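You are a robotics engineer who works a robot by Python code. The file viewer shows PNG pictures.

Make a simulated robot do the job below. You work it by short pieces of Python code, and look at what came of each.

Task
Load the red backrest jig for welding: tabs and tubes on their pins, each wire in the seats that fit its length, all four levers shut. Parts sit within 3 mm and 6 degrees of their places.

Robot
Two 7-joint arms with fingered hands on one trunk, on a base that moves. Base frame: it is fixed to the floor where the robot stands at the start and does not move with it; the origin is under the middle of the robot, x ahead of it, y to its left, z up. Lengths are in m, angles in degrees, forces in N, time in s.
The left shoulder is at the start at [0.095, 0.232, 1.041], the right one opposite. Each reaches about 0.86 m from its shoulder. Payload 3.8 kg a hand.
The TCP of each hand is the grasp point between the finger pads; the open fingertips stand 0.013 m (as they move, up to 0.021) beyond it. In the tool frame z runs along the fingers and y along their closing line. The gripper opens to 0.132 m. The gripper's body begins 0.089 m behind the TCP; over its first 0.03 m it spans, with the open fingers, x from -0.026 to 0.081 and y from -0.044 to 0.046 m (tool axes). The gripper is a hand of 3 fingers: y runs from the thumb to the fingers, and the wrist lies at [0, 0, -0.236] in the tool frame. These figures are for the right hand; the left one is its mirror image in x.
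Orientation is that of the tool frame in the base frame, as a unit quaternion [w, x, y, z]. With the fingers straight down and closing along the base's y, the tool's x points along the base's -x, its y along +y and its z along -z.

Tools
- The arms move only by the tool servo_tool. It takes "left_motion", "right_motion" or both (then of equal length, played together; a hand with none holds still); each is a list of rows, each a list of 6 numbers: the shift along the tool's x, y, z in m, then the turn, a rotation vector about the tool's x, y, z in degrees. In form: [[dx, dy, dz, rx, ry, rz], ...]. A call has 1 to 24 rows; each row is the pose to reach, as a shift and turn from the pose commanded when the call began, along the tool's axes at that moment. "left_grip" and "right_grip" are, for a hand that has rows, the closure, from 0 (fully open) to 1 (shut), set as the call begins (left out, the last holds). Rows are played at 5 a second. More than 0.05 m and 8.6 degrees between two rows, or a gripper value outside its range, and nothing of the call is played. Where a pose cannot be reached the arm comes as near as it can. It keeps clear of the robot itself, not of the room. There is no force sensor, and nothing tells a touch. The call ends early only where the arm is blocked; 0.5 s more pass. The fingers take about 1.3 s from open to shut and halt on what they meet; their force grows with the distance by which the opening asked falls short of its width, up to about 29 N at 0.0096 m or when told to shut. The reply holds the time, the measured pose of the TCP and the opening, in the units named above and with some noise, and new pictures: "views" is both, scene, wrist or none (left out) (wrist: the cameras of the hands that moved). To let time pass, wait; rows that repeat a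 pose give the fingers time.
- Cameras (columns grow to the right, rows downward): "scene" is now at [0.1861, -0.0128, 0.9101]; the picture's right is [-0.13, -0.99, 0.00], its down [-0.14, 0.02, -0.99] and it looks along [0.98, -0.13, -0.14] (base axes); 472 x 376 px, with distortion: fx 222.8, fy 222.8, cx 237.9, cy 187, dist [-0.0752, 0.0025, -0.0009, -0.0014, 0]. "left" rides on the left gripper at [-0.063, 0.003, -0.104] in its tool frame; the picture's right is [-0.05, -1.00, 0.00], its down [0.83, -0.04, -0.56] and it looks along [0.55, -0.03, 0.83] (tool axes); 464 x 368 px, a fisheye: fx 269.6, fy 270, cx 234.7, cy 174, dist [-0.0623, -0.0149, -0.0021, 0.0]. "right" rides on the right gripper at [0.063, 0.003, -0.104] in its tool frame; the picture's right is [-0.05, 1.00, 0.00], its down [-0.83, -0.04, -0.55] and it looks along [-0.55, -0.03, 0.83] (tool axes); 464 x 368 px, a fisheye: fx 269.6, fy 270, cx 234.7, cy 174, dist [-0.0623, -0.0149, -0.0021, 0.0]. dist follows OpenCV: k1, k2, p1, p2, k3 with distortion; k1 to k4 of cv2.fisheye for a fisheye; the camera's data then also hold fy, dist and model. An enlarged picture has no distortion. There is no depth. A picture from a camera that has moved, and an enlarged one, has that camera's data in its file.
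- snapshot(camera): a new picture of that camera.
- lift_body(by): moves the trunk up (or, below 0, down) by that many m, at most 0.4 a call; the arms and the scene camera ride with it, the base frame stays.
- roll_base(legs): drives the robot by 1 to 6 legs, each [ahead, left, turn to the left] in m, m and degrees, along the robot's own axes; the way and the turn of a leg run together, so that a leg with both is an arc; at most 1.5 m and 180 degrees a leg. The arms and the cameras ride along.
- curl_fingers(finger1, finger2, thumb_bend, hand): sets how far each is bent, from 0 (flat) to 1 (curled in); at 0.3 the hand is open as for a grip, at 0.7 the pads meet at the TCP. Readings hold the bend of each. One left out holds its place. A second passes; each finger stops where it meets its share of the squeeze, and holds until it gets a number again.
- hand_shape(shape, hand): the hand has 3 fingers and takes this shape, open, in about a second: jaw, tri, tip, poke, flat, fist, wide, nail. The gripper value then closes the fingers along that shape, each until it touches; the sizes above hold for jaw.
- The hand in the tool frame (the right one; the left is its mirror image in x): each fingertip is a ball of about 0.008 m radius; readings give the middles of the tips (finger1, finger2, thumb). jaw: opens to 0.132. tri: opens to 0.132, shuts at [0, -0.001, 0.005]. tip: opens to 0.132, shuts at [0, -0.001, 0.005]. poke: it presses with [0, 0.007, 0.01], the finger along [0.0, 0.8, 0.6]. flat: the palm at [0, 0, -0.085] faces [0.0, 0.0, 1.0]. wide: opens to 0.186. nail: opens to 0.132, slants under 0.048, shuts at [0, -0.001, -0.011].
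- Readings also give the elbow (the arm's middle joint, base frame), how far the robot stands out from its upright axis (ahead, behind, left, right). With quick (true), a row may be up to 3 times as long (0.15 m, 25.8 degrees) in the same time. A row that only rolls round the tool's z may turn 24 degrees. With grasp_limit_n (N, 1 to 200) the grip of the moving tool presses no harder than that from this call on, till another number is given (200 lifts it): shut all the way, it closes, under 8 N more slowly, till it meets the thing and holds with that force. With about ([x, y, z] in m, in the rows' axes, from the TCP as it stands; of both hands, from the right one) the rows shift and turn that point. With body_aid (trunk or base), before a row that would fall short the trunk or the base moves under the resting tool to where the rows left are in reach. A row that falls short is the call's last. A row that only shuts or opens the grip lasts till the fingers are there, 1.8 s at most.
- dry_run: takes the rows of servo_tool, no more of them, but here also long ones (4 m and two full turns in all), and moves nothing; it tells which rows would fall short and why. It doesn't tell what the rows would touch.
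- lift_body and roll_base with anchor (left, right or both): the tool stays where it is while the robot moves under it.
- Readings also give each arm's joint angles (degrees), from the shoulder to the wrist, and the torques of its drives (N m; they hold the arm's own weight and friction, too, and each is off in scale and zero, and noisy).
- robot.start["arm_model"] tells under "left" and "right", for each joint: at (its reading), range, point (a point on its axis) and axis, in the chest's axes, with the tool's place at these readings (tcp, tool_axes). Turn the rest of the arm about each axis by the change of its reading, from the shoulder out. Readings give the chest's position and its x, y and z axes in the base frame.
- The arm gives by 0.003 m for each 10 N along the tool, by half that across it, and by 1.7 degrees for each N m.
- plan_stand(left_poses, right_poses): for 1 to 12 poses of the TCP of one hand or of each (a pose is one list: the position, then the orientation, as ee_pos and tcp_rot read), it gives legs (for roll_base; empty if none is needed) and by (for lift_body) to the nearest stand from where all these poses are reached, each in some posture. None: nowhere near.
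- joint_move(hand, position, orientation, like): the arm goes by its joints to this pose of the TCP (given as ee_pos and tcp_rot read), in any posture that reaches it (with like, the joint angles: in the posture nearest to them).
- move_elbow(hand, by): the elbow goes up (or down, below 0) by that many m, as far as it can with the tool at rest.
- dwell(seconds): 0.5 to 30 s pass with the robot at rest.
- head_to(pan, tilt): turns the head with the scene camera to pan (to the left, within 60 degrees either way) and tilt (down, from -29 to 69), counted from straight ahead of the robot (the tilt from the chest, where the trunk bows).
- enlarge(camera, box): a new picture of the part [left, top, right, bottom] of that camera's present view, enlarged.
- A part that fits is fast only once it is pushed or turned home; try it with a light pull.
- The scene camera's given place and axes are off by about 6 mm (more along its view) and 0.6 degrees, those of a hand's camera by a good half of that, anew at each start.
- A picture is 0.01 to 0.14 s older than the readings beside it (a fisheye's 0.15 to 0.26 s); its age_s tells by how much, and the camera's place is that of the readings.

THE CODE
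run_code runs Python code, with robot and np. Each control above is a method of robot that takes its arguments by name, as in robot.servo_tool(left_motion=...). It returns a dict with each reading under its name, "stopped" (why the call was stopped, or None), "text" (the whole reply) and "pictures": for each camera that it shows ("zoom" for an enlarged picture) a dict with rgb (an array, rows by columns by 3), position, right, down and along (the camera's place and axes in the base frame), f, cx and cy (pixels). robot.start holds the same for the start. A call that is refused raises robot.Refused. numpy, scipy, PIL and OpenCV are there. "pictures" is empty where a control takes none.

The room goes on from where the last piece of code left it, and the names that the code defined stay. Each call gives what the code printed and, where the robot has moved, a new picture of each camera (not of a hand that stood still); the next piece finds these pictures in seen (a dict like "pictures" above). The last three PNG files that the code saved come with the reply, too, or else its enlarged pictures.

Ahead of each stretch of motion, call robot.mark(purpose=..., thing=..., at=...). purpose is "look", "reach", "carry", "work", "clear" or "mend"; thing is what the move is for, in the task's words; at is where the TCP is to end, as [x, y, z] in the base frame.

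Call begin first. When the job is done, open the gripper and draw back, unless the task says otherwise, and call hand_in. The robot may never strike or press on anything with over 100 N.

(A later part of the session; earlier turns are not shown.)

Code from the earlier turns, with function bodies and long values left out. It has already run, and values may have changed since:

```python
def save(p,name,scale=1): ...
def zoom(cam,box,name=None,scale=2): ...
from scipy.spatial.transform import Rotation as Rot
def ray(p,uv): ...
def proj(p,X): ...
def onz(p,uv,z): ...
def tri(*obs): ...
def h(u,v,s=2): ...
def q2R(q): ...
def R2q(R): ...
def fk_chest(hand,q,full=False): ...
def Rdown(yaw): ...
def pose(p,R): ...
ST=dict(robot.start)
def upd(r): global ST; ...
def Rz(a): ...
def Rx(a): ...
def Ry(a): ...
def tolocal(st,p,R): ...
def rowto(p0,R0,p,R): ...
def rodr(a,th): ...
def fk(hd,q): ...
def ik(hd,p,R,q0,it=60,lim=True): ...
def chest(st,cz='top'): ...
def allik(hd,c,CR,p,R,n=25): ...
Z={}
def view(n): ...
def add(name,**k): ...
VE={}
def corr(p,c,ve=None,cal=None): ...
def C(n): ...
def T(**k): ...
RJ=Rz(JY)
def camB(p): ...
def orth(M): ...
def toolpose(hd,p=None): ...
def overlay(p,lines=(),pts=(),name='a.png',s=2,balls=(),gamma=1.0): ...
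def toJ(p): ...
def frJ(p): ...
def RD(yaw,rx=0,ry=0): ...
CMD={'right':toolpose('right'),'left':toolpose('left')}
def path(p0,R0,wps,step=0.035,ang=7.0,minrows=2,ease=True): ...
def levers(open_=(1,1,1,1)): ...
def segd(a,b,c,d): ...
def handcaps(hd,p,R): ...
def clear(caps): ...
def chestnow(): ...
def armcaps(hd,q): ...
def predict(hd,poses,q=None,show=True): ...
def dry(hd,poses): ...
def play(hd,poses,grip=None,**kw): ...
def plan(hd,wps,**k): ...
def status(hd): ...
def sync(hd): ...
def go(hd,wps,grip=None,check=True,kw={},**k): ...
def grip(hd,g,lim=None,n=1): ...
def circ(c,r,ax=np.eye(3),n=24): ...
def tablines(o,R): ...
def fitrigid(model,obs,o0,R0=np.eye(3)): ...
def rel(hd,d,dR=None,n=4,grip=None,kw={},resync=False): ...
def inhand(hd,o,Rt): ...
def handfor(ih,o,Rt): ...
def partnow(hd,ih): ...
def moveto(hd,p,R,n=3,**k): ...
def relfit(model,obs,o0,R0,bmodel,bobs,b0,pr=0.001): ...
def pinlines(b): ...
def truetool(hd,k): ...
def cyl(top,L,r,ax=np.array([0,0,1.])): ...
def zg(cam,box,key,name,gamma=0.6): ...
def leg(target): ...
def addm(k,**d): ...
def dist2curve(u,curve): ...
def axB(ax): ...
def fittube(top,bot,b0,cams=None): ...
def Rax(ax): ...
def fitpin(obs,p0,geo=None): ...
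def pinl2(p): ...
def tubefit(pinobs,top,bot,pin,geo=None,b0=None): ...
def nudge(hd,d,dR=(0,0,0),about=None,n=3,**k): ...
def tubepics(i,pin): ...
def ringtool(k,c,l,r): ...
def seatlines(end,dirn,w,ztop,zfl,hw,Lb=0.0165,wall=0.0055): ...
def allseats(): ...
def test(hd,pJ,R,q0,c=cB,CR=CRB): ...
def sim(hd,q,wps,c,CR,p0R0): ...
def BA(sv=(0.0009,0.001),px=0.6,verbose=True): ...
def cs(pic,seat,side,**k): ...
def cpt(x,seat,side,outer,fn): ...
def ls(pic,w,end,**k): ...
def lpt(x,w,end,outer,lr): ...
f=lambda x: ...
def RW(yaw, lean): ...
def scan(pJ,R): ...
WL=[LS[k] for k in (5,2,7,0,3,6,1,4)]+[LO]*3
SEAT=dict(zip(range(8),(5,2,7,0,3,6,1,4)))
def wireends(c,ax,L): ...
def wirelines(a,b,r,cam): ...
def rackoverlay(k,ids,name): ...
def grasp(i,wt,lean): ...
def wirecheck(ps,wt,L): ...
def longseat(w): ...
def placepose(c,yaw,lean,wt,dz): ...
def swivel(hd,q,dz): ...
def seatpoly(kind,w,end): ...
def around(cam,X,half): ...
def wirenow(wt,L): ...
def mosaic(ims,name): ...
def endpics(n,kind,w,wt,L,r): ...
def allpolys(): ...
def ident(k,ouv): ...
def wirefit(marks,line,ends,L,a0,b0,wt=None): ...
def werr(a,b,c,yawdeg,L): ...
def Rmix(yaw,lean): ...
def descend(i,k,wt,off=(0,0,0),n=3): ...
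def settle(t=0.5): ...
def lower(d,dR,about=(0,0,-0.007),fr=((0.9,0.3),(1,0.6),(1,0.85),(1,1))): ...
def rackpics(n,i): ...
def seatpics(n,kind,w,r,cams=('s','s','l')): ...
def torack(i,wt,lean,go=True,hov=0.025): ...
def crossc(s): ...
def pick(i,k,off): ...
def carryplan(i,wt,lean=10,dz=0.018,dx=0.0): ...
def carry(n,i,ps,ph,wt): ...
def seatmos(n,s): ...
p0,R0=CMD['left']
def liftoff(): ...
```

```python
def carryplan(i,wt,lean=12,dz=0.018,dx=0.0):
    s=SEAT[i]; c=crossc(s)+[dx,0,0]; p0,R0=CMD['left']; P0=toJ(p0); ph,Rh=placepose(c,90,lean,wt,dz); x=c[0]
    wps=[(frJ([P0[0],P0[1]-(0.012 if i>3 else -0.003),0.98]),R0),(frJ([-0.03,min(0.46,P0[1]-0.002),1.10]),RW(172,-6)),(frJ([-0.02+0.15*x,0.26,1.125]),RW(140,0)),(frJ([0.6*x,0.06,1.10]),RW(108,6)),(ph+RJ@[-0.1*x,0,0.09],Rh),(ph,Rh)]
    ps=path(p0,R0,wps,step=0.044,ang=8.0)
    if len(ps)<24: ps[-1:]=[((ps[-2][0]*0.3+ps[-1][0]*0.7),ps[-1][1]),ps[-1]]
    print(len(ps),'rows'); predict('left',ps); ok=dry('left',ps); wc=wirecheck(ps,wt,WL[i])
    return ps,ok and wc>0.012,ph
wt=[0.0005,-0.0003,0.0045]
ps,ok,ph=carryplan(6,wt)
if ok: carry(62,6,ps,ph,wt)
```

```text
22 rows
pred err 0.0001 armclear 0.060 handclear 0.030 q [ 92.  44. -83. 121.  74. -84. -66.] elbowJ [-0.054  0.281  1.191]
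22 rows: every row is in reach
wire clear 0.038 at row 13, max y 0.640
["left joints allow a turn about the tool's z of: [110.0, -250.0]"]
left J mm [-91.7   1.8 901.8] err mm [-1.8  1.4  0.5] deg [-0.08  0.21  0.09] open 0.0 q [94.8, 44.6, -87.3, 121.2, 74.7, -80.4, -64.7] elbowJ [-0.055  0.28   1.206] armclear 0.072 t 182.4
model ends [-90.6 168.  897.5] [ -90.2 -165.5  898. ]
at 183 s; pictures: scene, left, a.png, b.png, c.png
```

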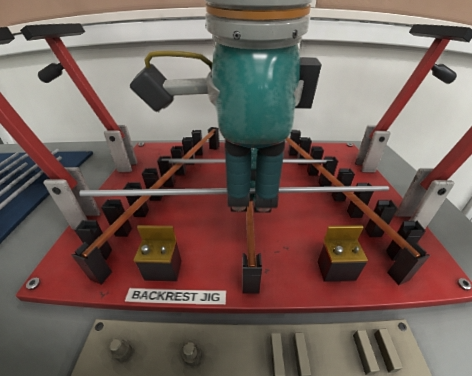

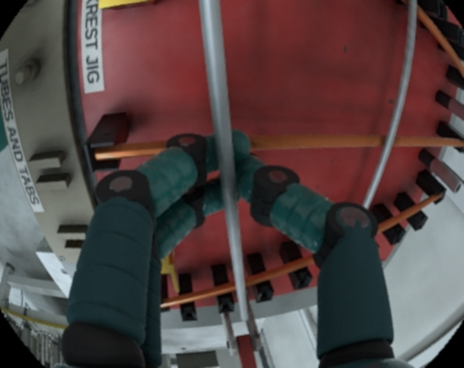

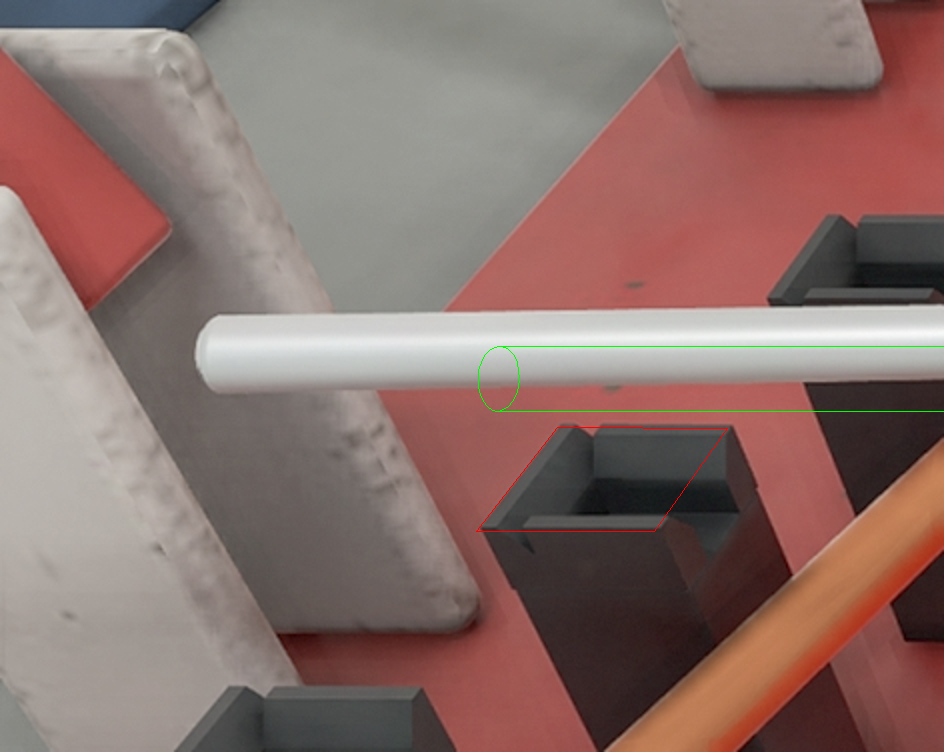

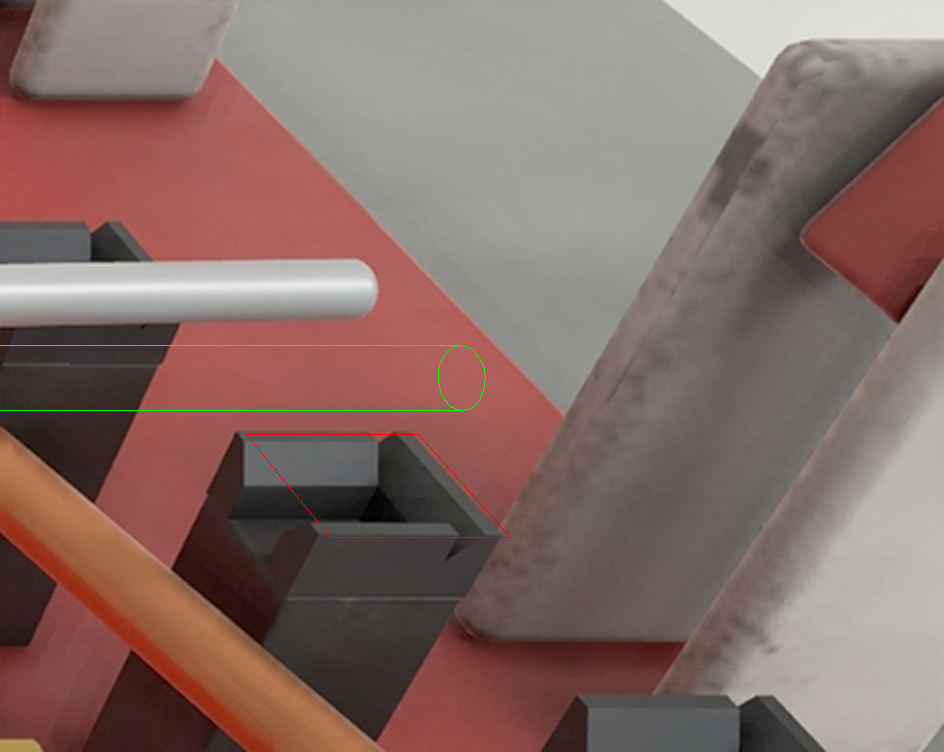

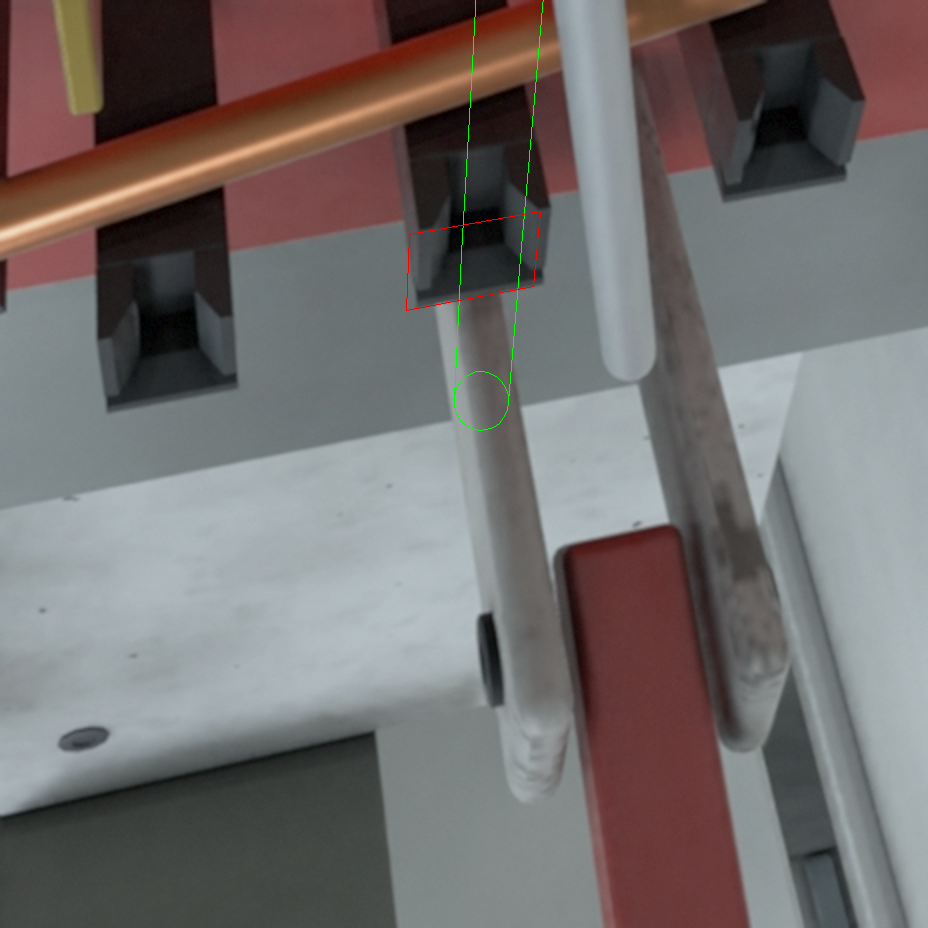

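```python
print(ST['left_opening'],ST['left_fingertips'],ST['left_bend'])
p,R=toolpose('left'); bl=[(p+R@np.array(t),r) for t,r in zip(ST['left_fingertips'],(.008,.008,.009))]
Z['l62c']=zoom('left',[160,90,310,240]); overlay(C('l62c'),balls=bl,name='a.png',gamma=0.6)
Z['s62c']=around('scene',p,40); overlay(C('s62c'),balls=bl,name='b.png',gamma=0.7)
Z['r62c']=zoom('right',[330,0,464,30]); overlay(C('r62c'),[seatpoly('C',1,-1)],balls=bl,name='c.png',gamma=0.7)
```

```text
0.0 [[-0.0127, 0.0036, 0.0039], [0.0115, 0.0038, 0.0027], [0.0, -0.0018, 0.0024]] [0.72, 0.72, 0.72]
at 183 s; pictures: a.png, b.png, c.png
```

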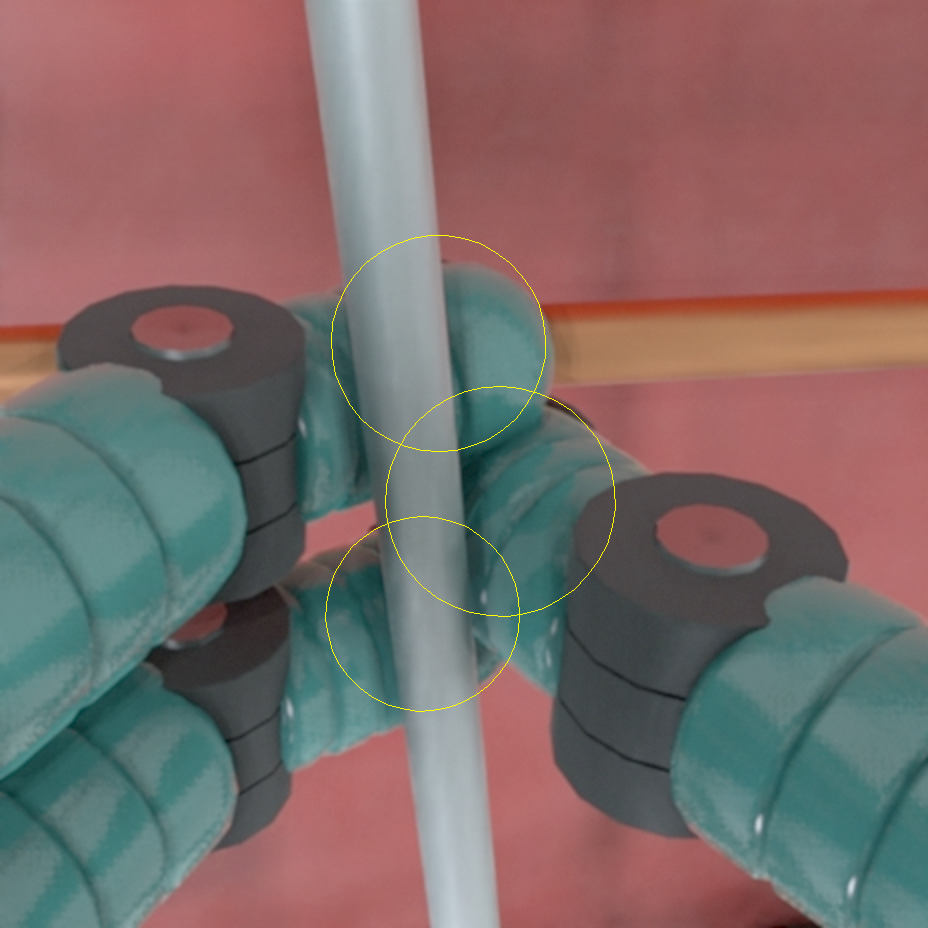

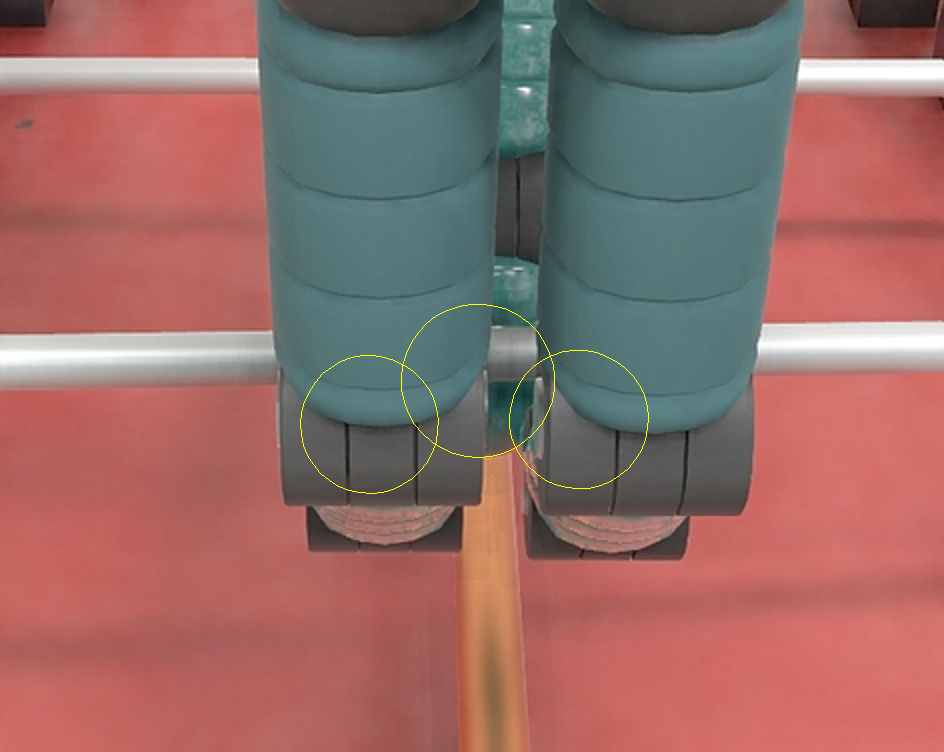

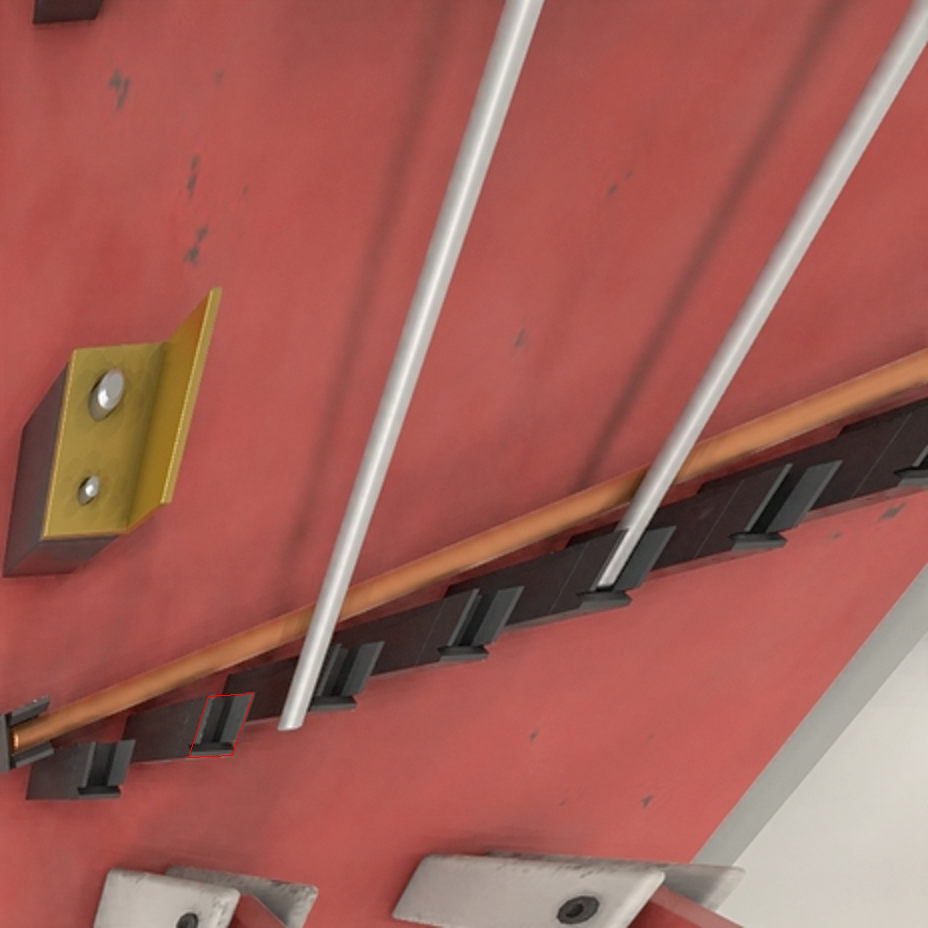

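```python
a0,b0=wirenow([0.0,0.006,-0.008],WL[6]); m=(a0+b0)/2; Rr=Rot.from_euler('z',6,degrees=True).as_matrix(); a0=m+Rr@(a0-m); b0=m+Rr@(b0-m)
marks={'s62a':[((558,427),(562,424)),((478,530),(481,528)),((727,428),(731,425))],
 's62b':[((247,434),(240,432)),((419,435),(408,432))],
 'l62b':[((406,311),(416,305)),((535,287),(543,283))],
 'r62c':[((210,695),(210,695)),((252,693),(252,693))]}
line={'s62a':[(900,342)],'s62b':[(20,294)],'s62c':[(30,362),(900,347)],'l62b':[(590,0)],'l62c':[(361,0),(463,900)],'r62c':[(524,0),(400,397)]}
ends={'s62a':{'a':(222,354)},'s62b':{'b':(358,289)},'l62b':{'b':(628,352)},'r62c':{'b':(290,727)}}
a,b=wirefit(marks,line,ends,WL[6],a0,b0); e,rot=werr(a,b,crossc(1),90,WL[6])
```

```text
l62 [-2.1 -0.4  0.1] [-0.01 -0.02  0.21] | r62 [-2.   0.   0.7] [-0.07  0.09 -0.12] | s62 [-1.   0.  -0.1] [-0.02  0.    0.04] | 
res [-0.3  0.3 -0.1 -0.1 -0.2  0.1  0.  -0.1  0.9 -0.   0.2  0.  -0.1 -0.4 -0.6  0.3  1.2  0.1 -0.  -0.1  0.  -0.1 -0.2  0.  -0.2 -0.1 -0.8  0.2 -0.1 -0.3 -0.1
  0.4  0.3 -0.1 -0.2]
ends [-122.9  162.5  925.3] [ -74.1 -166.2  896.1] sd [0.2 0.4 0.2] [0.13 0.11]
in hand [ 3.3  3.2 -9.3] [-6.88  6.66] true-cmd [-3.5  1.1  1. ]
centre err mm [-9.8 -1.7 31.8] end errs [-34.2  -4.2  46.4] [14.6  0.7 17.2] fix rot [-5.01  0.   -8.38]
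at 183 s; pictures: none, as the robot has not moved
```

```python
robot.mark(purpose='mend',thing='cross wire',at=list(CMD['left'][0]))
grip('left',0.975,n=2); settle(0.8); print(ST['left_opening'],ST['left_fingertips'],ST['left_bend'])
wt=[0.003,-0.0005,0.0]
VE['s63']=VE['s62'].copy(); VE['r63']=VE['r62'].copy(); VE['l63']=VE['l62'].copy(); endpics(63,'C',1,wt,WL[6],0.003)
```

```text
open 0.0035 [[-0.0118, 0.0099, 0.0058], [0.0124, 0.0087, 0.0051], [-0.0004, -0.011, 0.0035]] None
0.0038 [[-0.012, 0.0101, 0.0049], [0.0124, 0.0087, 0.0051], [-0.0004, -0.011, 0.0035]] [0.69, 0.69, 0.69]
model ends [-91.4 165.5 902.1] [ -90.8 -168.   902.7]
at 185 s; pictures: scene, left, a.png, b.png, c.png
```

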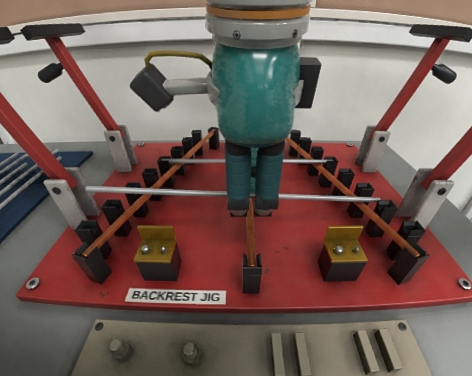

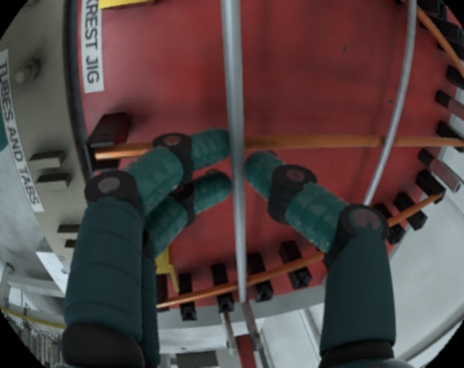

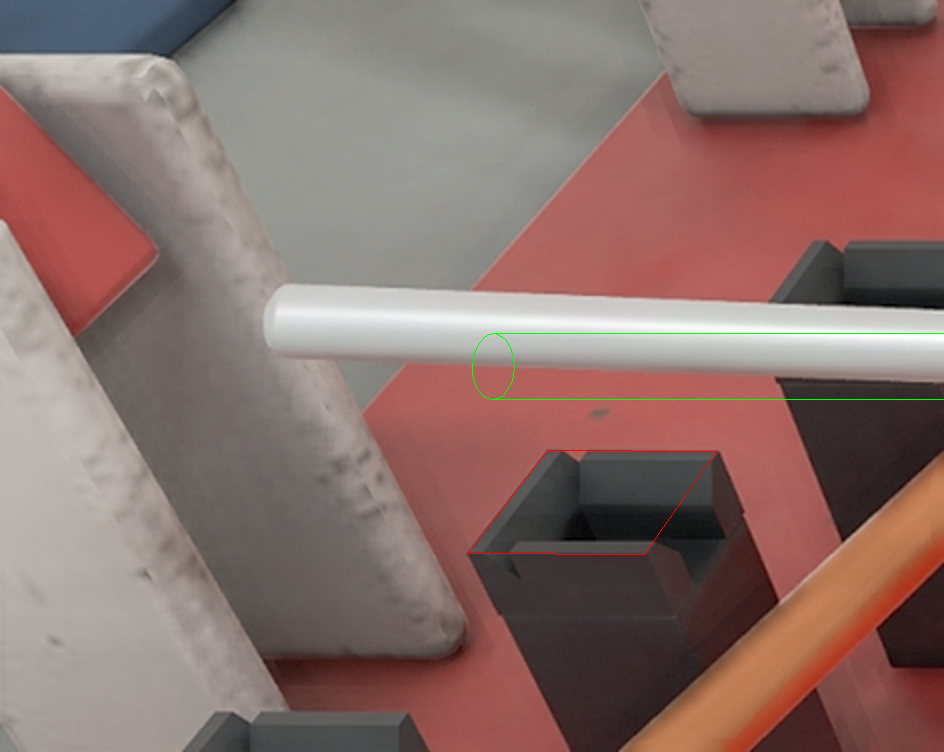

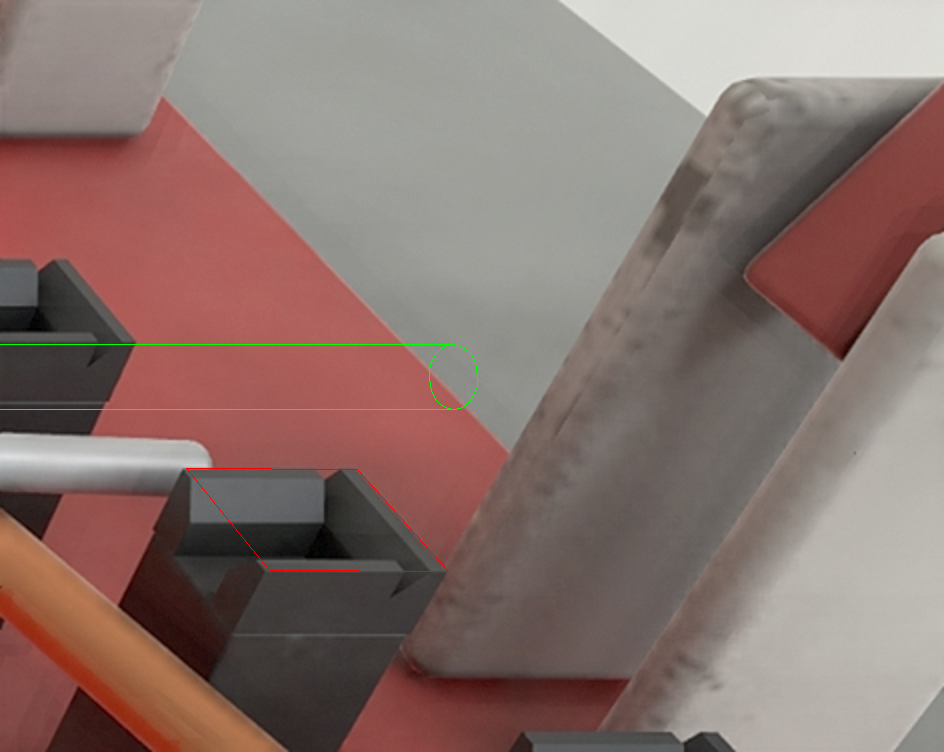

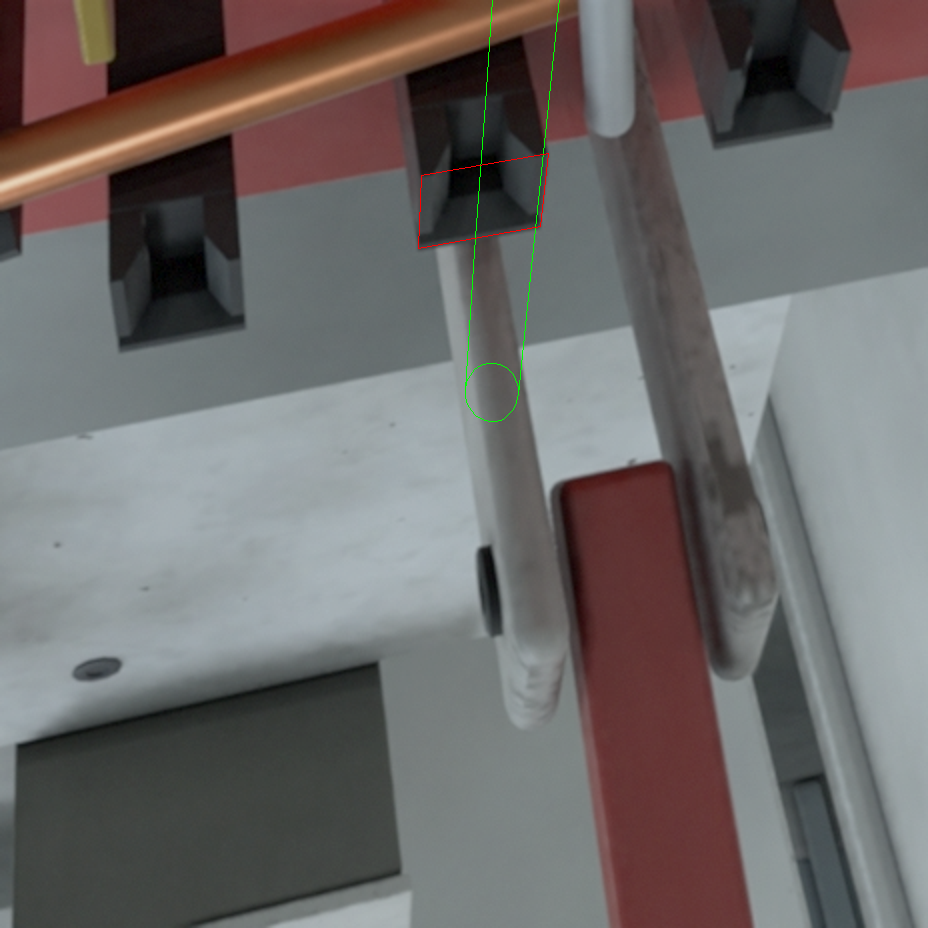

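```python
p,R=truetool('left','l63b'); bl=[(p+R@np.array(t),r) for t,r in zip(ST['left_fingertips'],(.008,.008,.009))]
Z['l63c']=zoom('left',[160,60,310,240]); overlay(C('l63c'),balls=bl,name='a.png',gamma=0.6)
Z['s63c']=around('scene',p,40); overlay(C('s63c'),balls=bl,name='b.png',gamma=0.7)
Z['r63c']=zoom('right',[330,0,464,30]); overlay(C('r63c'),[seatpoly('C',1,-1)],balls=bl,name='c.png',gamma=0.7)
```

```text
at 185 s; pictures: a.png, b.png, c.png
```

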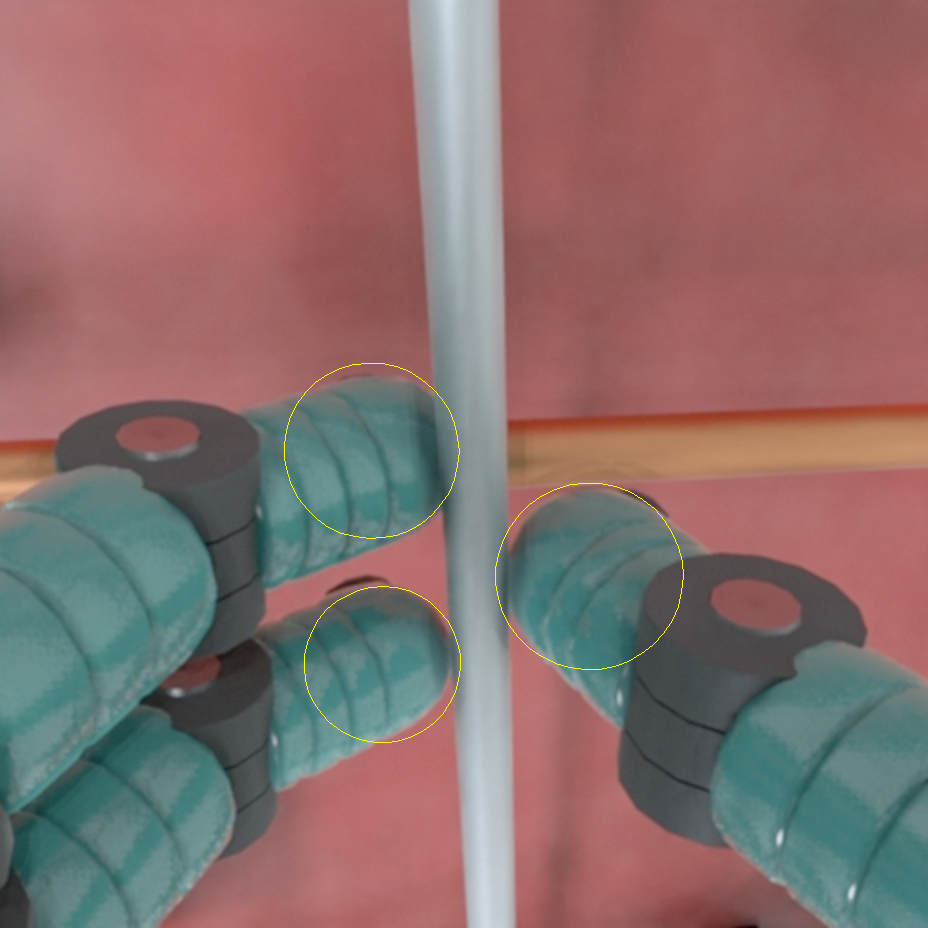

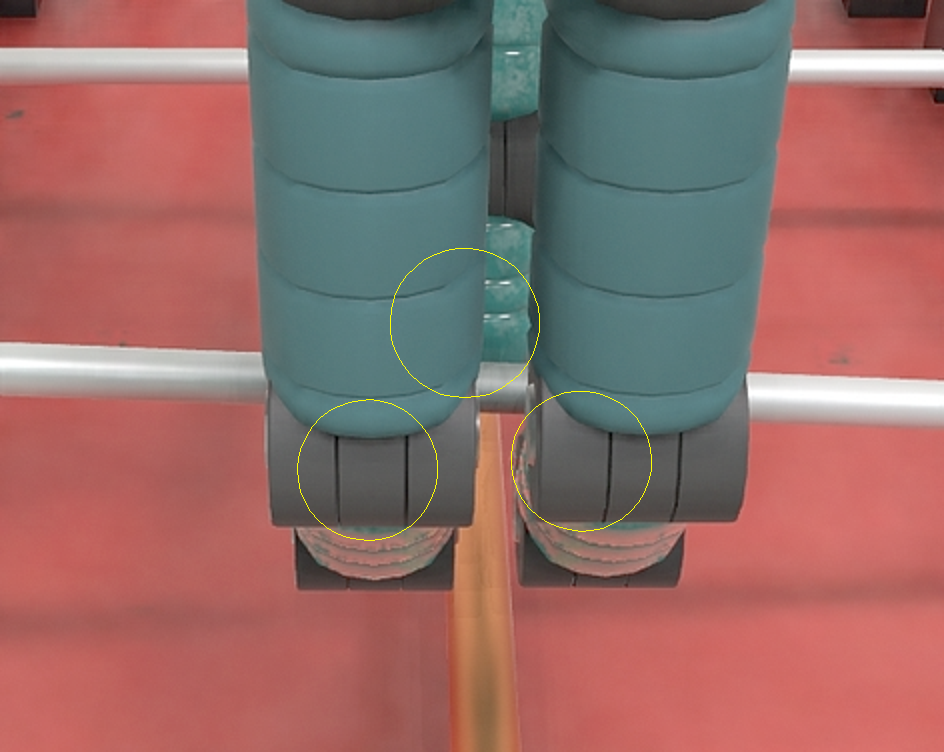

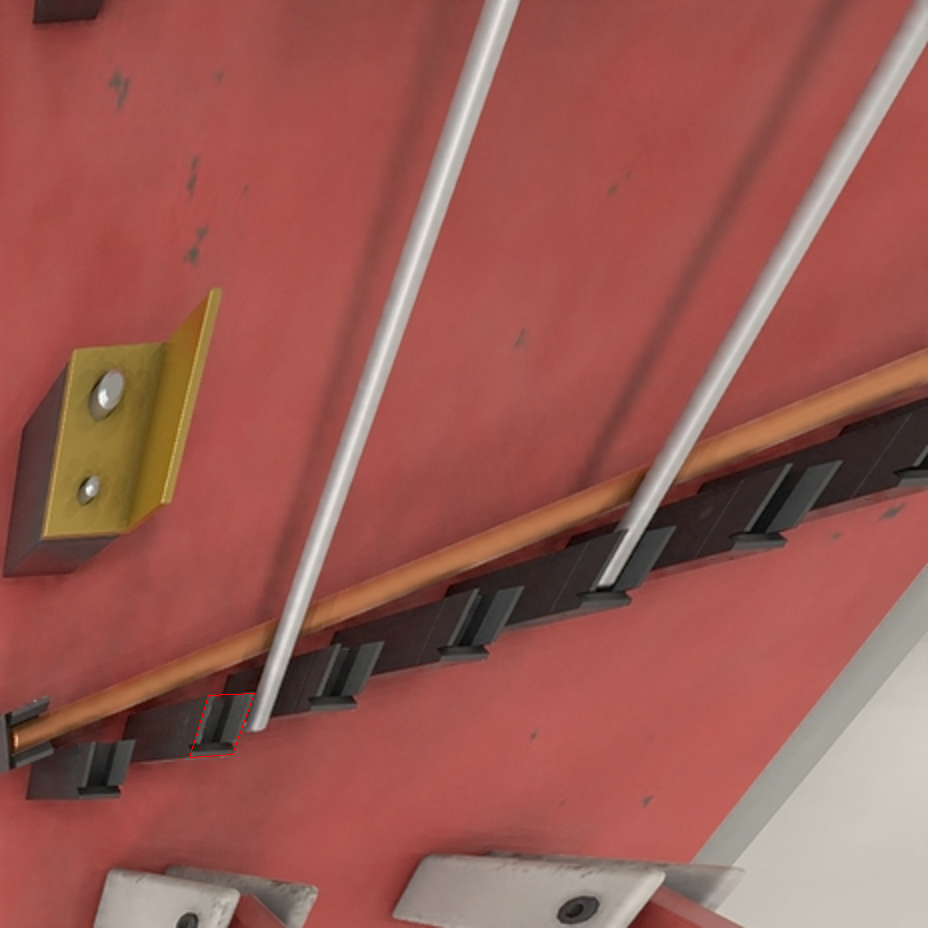

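```python
a0,b0=frJ([-0.112,0.163,0.925]),frJ([-0.072,-0.166,0.875])
marks={'s63a':[((547,450),(549,450)),((468,553),(468,553)),((717,452),(719,452))],
 's63b':[((185,468),(186,469)),((358,469),(355,469)),((446,570),(447,570))],
 'l63b':[((419,249),(419,249)),((541,227),(541,228))],
 'r63c':[((210,695),(210,695)),((252,693),(252,693))]}
line={'s63a':[(900,343)],'s63b':[(10,463)],'s63c':[(30,369),(900,402)],'l63b':[(607,0)],'l63c':[(454,0),(490,900)],'r63c':[(502,0),(365,400)]}
ends={'s63a':{'a':(286,321)},'s63b':{'b':(193,469)},'l63b':{'b':(610,110)},'r63c':{'b':(257,728)}}
a,b=wirefit(marks,line,ends,WL[6],a0,b0); e,rot=werr(a,b,crossc(1),90,WL[6])
p,R=truetool('left','l63b'); u=R.T@(b-a)/WL[6]; m=R.T@((a+b)/2-p)
for x in(-0.012,0,0.012): print(((m+u*(x-m[0])/u[0])*1e3).round(1))
print(toJ(p))
```

```text
l63 [-2.3 -0.8 -0.1] [-0.01 -0.05  0.25] | r63 [-2.1 -0.   0.7] [-0.07  0.11 -0.12] | s63 [-1.2  0.1  0. ] [-0.02  0.    0.04] | 
res [-0.1  0.2  0.2  0.  -0.3 -0.2  0.  -0.2  0.4 -0.1  0.1  0.3 -0.1  0.1 -0.1 -0.5 -0.3  0.2  1.5 -0.1 -0.2  0.3 -0.1 -0.4 -0.4 -0.1  0.5 -0.2  0.1  0.1 -0.3
 -0.5 -0.1  0.2  0.4 -1.  -0.1]
ends [-114.1  162.2  924.3] [ -70.9 -164.9  875.2] sd [0.3 0.4 0.2] [0.15 0.13]
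in hand [ 2.4 -0.5  2.6] [-5.17  9.83] true-cmd [-3.6  0.6  1. ]
centre err mm [-3.8 -1.2 20.9] end errs [-25.4  -4.5  45.4] [17.8  2.  -3.7] fix rot [-8.45  0.   -7.41]
[-12.    0.8   0.1]
[ 0.  -0.3  2.2]
[12.  -1.4  4.3]
[-0.0936  0.001   0.9022]
at 185 s; pictures: none, as the robot has not moved
```

```python
ab=((a+b)/2-p)@RJ; aP,bP=a,b
nudge('left',[0,0,0],[-8.0,0,0],about=ab,n=4); settle()
def predends(a,b,d,dR):
    m=(a+b)/2; Rm=Rot.from_rotvec(RJ@np.radians(dR)).as_matrix(); dd=RJ@np.array(d)*1e-3; return m+dd+Rm@(a-m),m+dd+Rm@(b-m)
def pics3(n,a,b,s,r=0.003):
    pol=[seatpoly('C',s,e_) for e_ in(1,-1)]
    for v in 'slr': VE[v+str(n)]=VE.get(v+str(n-1),VE[v+'62']).copy()
    Z['s%da'%n]=around('scene',a,30); Z['s%db'%n]=around('scene',b,30); Z['l%db'%n]=around('left',b,40)
    for k,nm in(('s%da'%n,'a.png'),('s%db'%n,'b.png'),('l%db'%n,'c.png')): overlay(C(k),wirelines(a,b,r,C(k))+pol,name=nm,gamma=0.7)
a0,b0=predends(a,b,[0,0,0],[-8,0,0]); pics3(64,a0,b0,1)
```

```text
["left joints allow a turn about the tool's z of: [120.0, -260.0]"]
left J mm [-92.    1.6 900.9] err mm [-2.1  0.9  0.1] deg [ 0.25  0.05 -0.01] open 0.0028 q [91.5, 49.7, -86.1, 125.9, 68.9, -74.5, -63.3] elbowJ [-0.056  0.315  1.2  ] armclear 0.058 t 186.3
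at 187 s; pictures: scene, left, a.png, b.png, c.png
```

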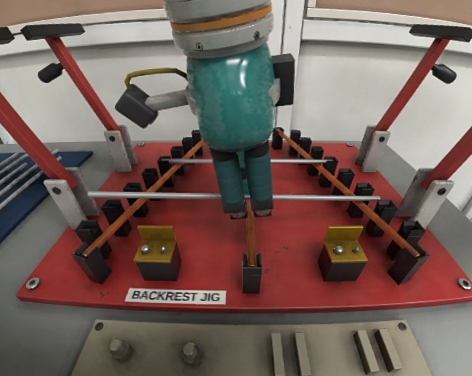

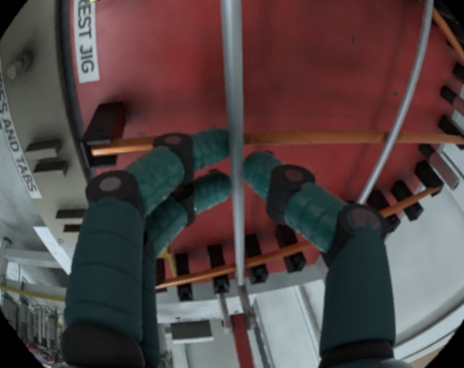

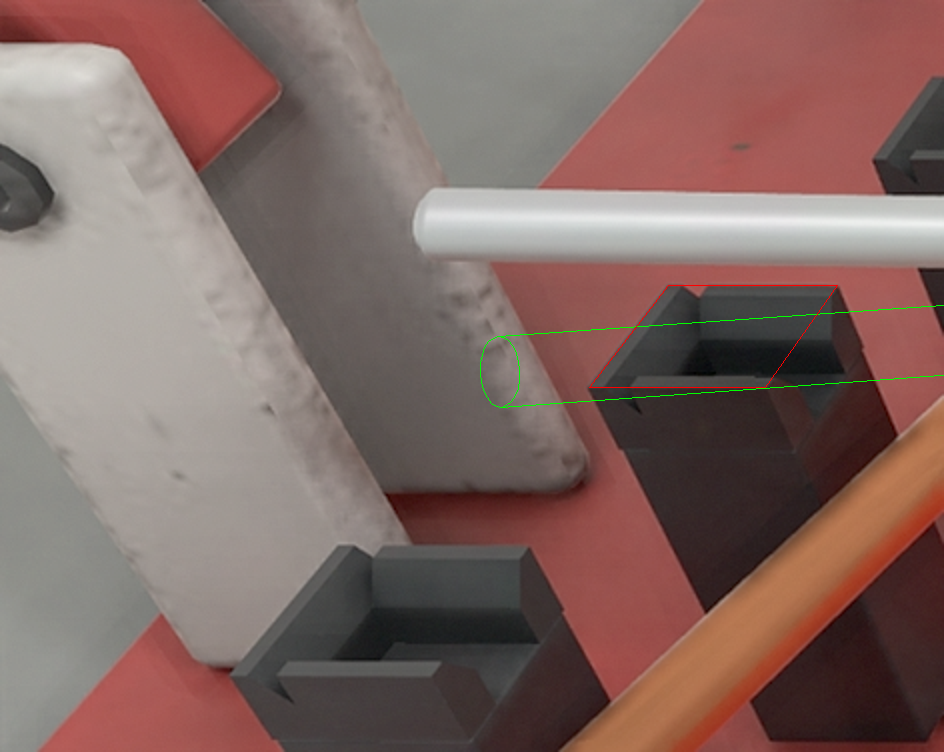

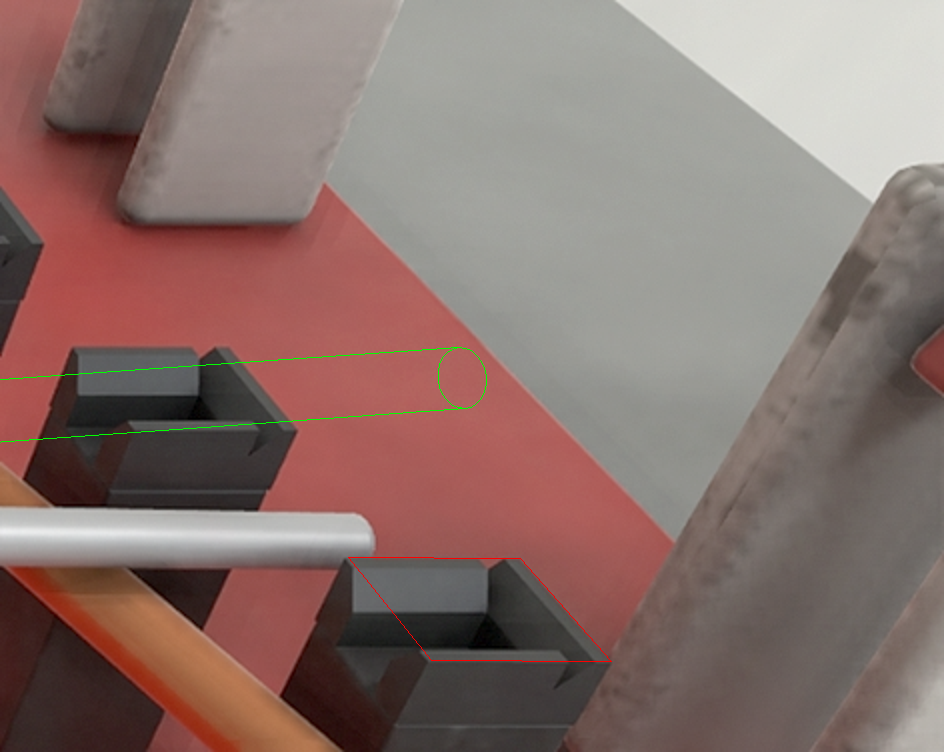

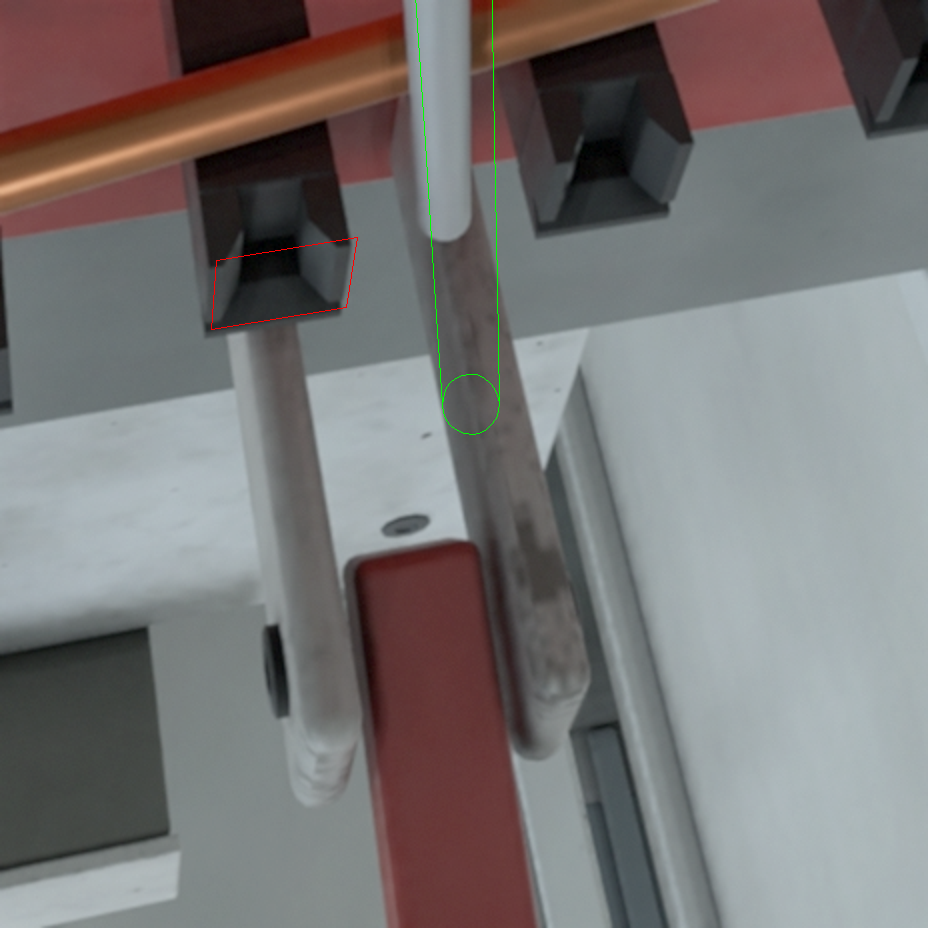

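```python
a0,b0=aP,bP
marks={'s64a':[((668,285),(668,285)),((589,386),(589,386)),((838,286),(838,286))],
 's64b':[((348,558),(348,558)),((520,558),(517,558)),((611,661),(611,661))],
 'l64b':[((212,329),(207,337)),((346,307),(341,314))]}
line={'s64a':[(900,231)],'s64b':[(20,536)],'l64b':[(437,0)]}
ends={'s64a':{'a':(436,223)},'s64b':{'b':(356,541)},'l64b':{'b':(446,215)}}
Z['l64c']=zoom('left',[160,60,310,240]); p,R=truetool('left','l64c'); bl=[(p+R@np.array(t),r) for t,r in zip(ST['left_fingertips'],(.008,.008,.009))]
a,b=wirefit(marks,line,ends,WL[6],a0,b0); e,rot=werr(a,b,crossc(1),90,WL[6])
p,R=truetool('left','l64b'); u=R.T@(b-a)/WL[6]; m=R.T@((a+b)/2-p)
for x in(-0.012,0,0.012): print(((m+u*(x-m[0])/u[0])*1e3).round(1))
print(toJ(p),ST['left_fingertips'])
bl=[(p+R@np.array(t),r) for t,r in zip(ST['left_fingertips'],(.008,.008,.009))]
overlay(C('l64c'),wirelines(a,b,0.003,C('l64c')),balls=bl,name='a.png',gamma=0.6)
```

```text
l64 [-1.9 -0.5 -0.8] [-0.02  0.12  0.34] | s64 [-1.2 -0.   0.1] [-0.04 -0.01  0.05] | 
res [ 0.2  0.1  0.1  0.3 -0.3 -0.  -0.4  0.3  0.4  0.4 -0.3  0.5  0.3  0.5  0.8  0.7  0.2  1.  -0.   0.   0.2  0.4 -1.2 -1.2 -1.6]
ends [-115.1  161.9  918.2] [ -69.1 -165.8  876.7] sd [0.4 0.8 0.3] [0.29 0.24]
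in hand [ 2.9 -0.7  3.4] [-4.35 15.86] true-cmd [-3.5  0.6 -0.6]
centre err mm [-3.4 -1.8 18.6] end errs [-26.4  -4.7  39.3] [19.6  1.1 -2.2] fix rot [-7.12  0.   -7.9 ]
[-12.    0.5  -0.9]
[ 0.  -0.4  2.6]
[12.  -1.4  6.1]
[-0.0934  0.0013  0.9003] [[-0.0122, 0.0101, 0.0059], [0.0113, 0.0099, 0.0051], [-0.0004, -0.011, 0.0035]]
at 187 s; pictures: a.png
```

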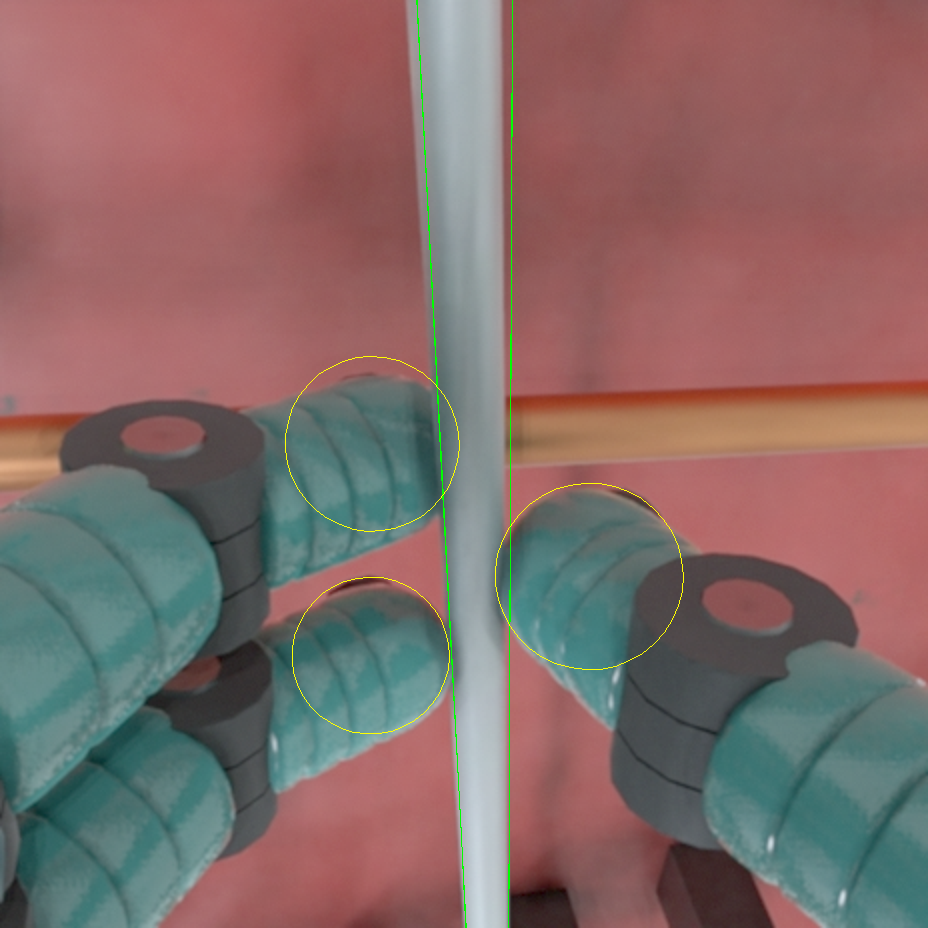

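```python
ab=((a+b)/2-p)@RJ
robot.mark(purpose='mend',thing='cross wire',at=list(CMD['left'][0]+[0.009,0,-0.013]))
nudge('left',[9.3,-0.5,-13.3],[8.0,0,0],about=ab,n=6); settle()
a0,b0=frJ([-0.089,0.165,0.893]),frJ([-0.076,-0.168,0.8775]); pics3(65,a0,b0,1)
```

```text
["left joints allow a turn about the tool's z of: [110.0, -250.0]"]
left J mm [-84.3   1.4 888.6] err mm [-3.7  1.7  0.6] deg [-0.04  0.2  -0.  ] open 0.0036 q [93.3, 44.2, -88.2, 119.3, 72.8, -79.3, -66.2] elbowJ [-0.053  0.278  1.196] armclear 0.063 t 188.6
at 189 s; pictures: scene, left, a.png, b.png, c.png
```

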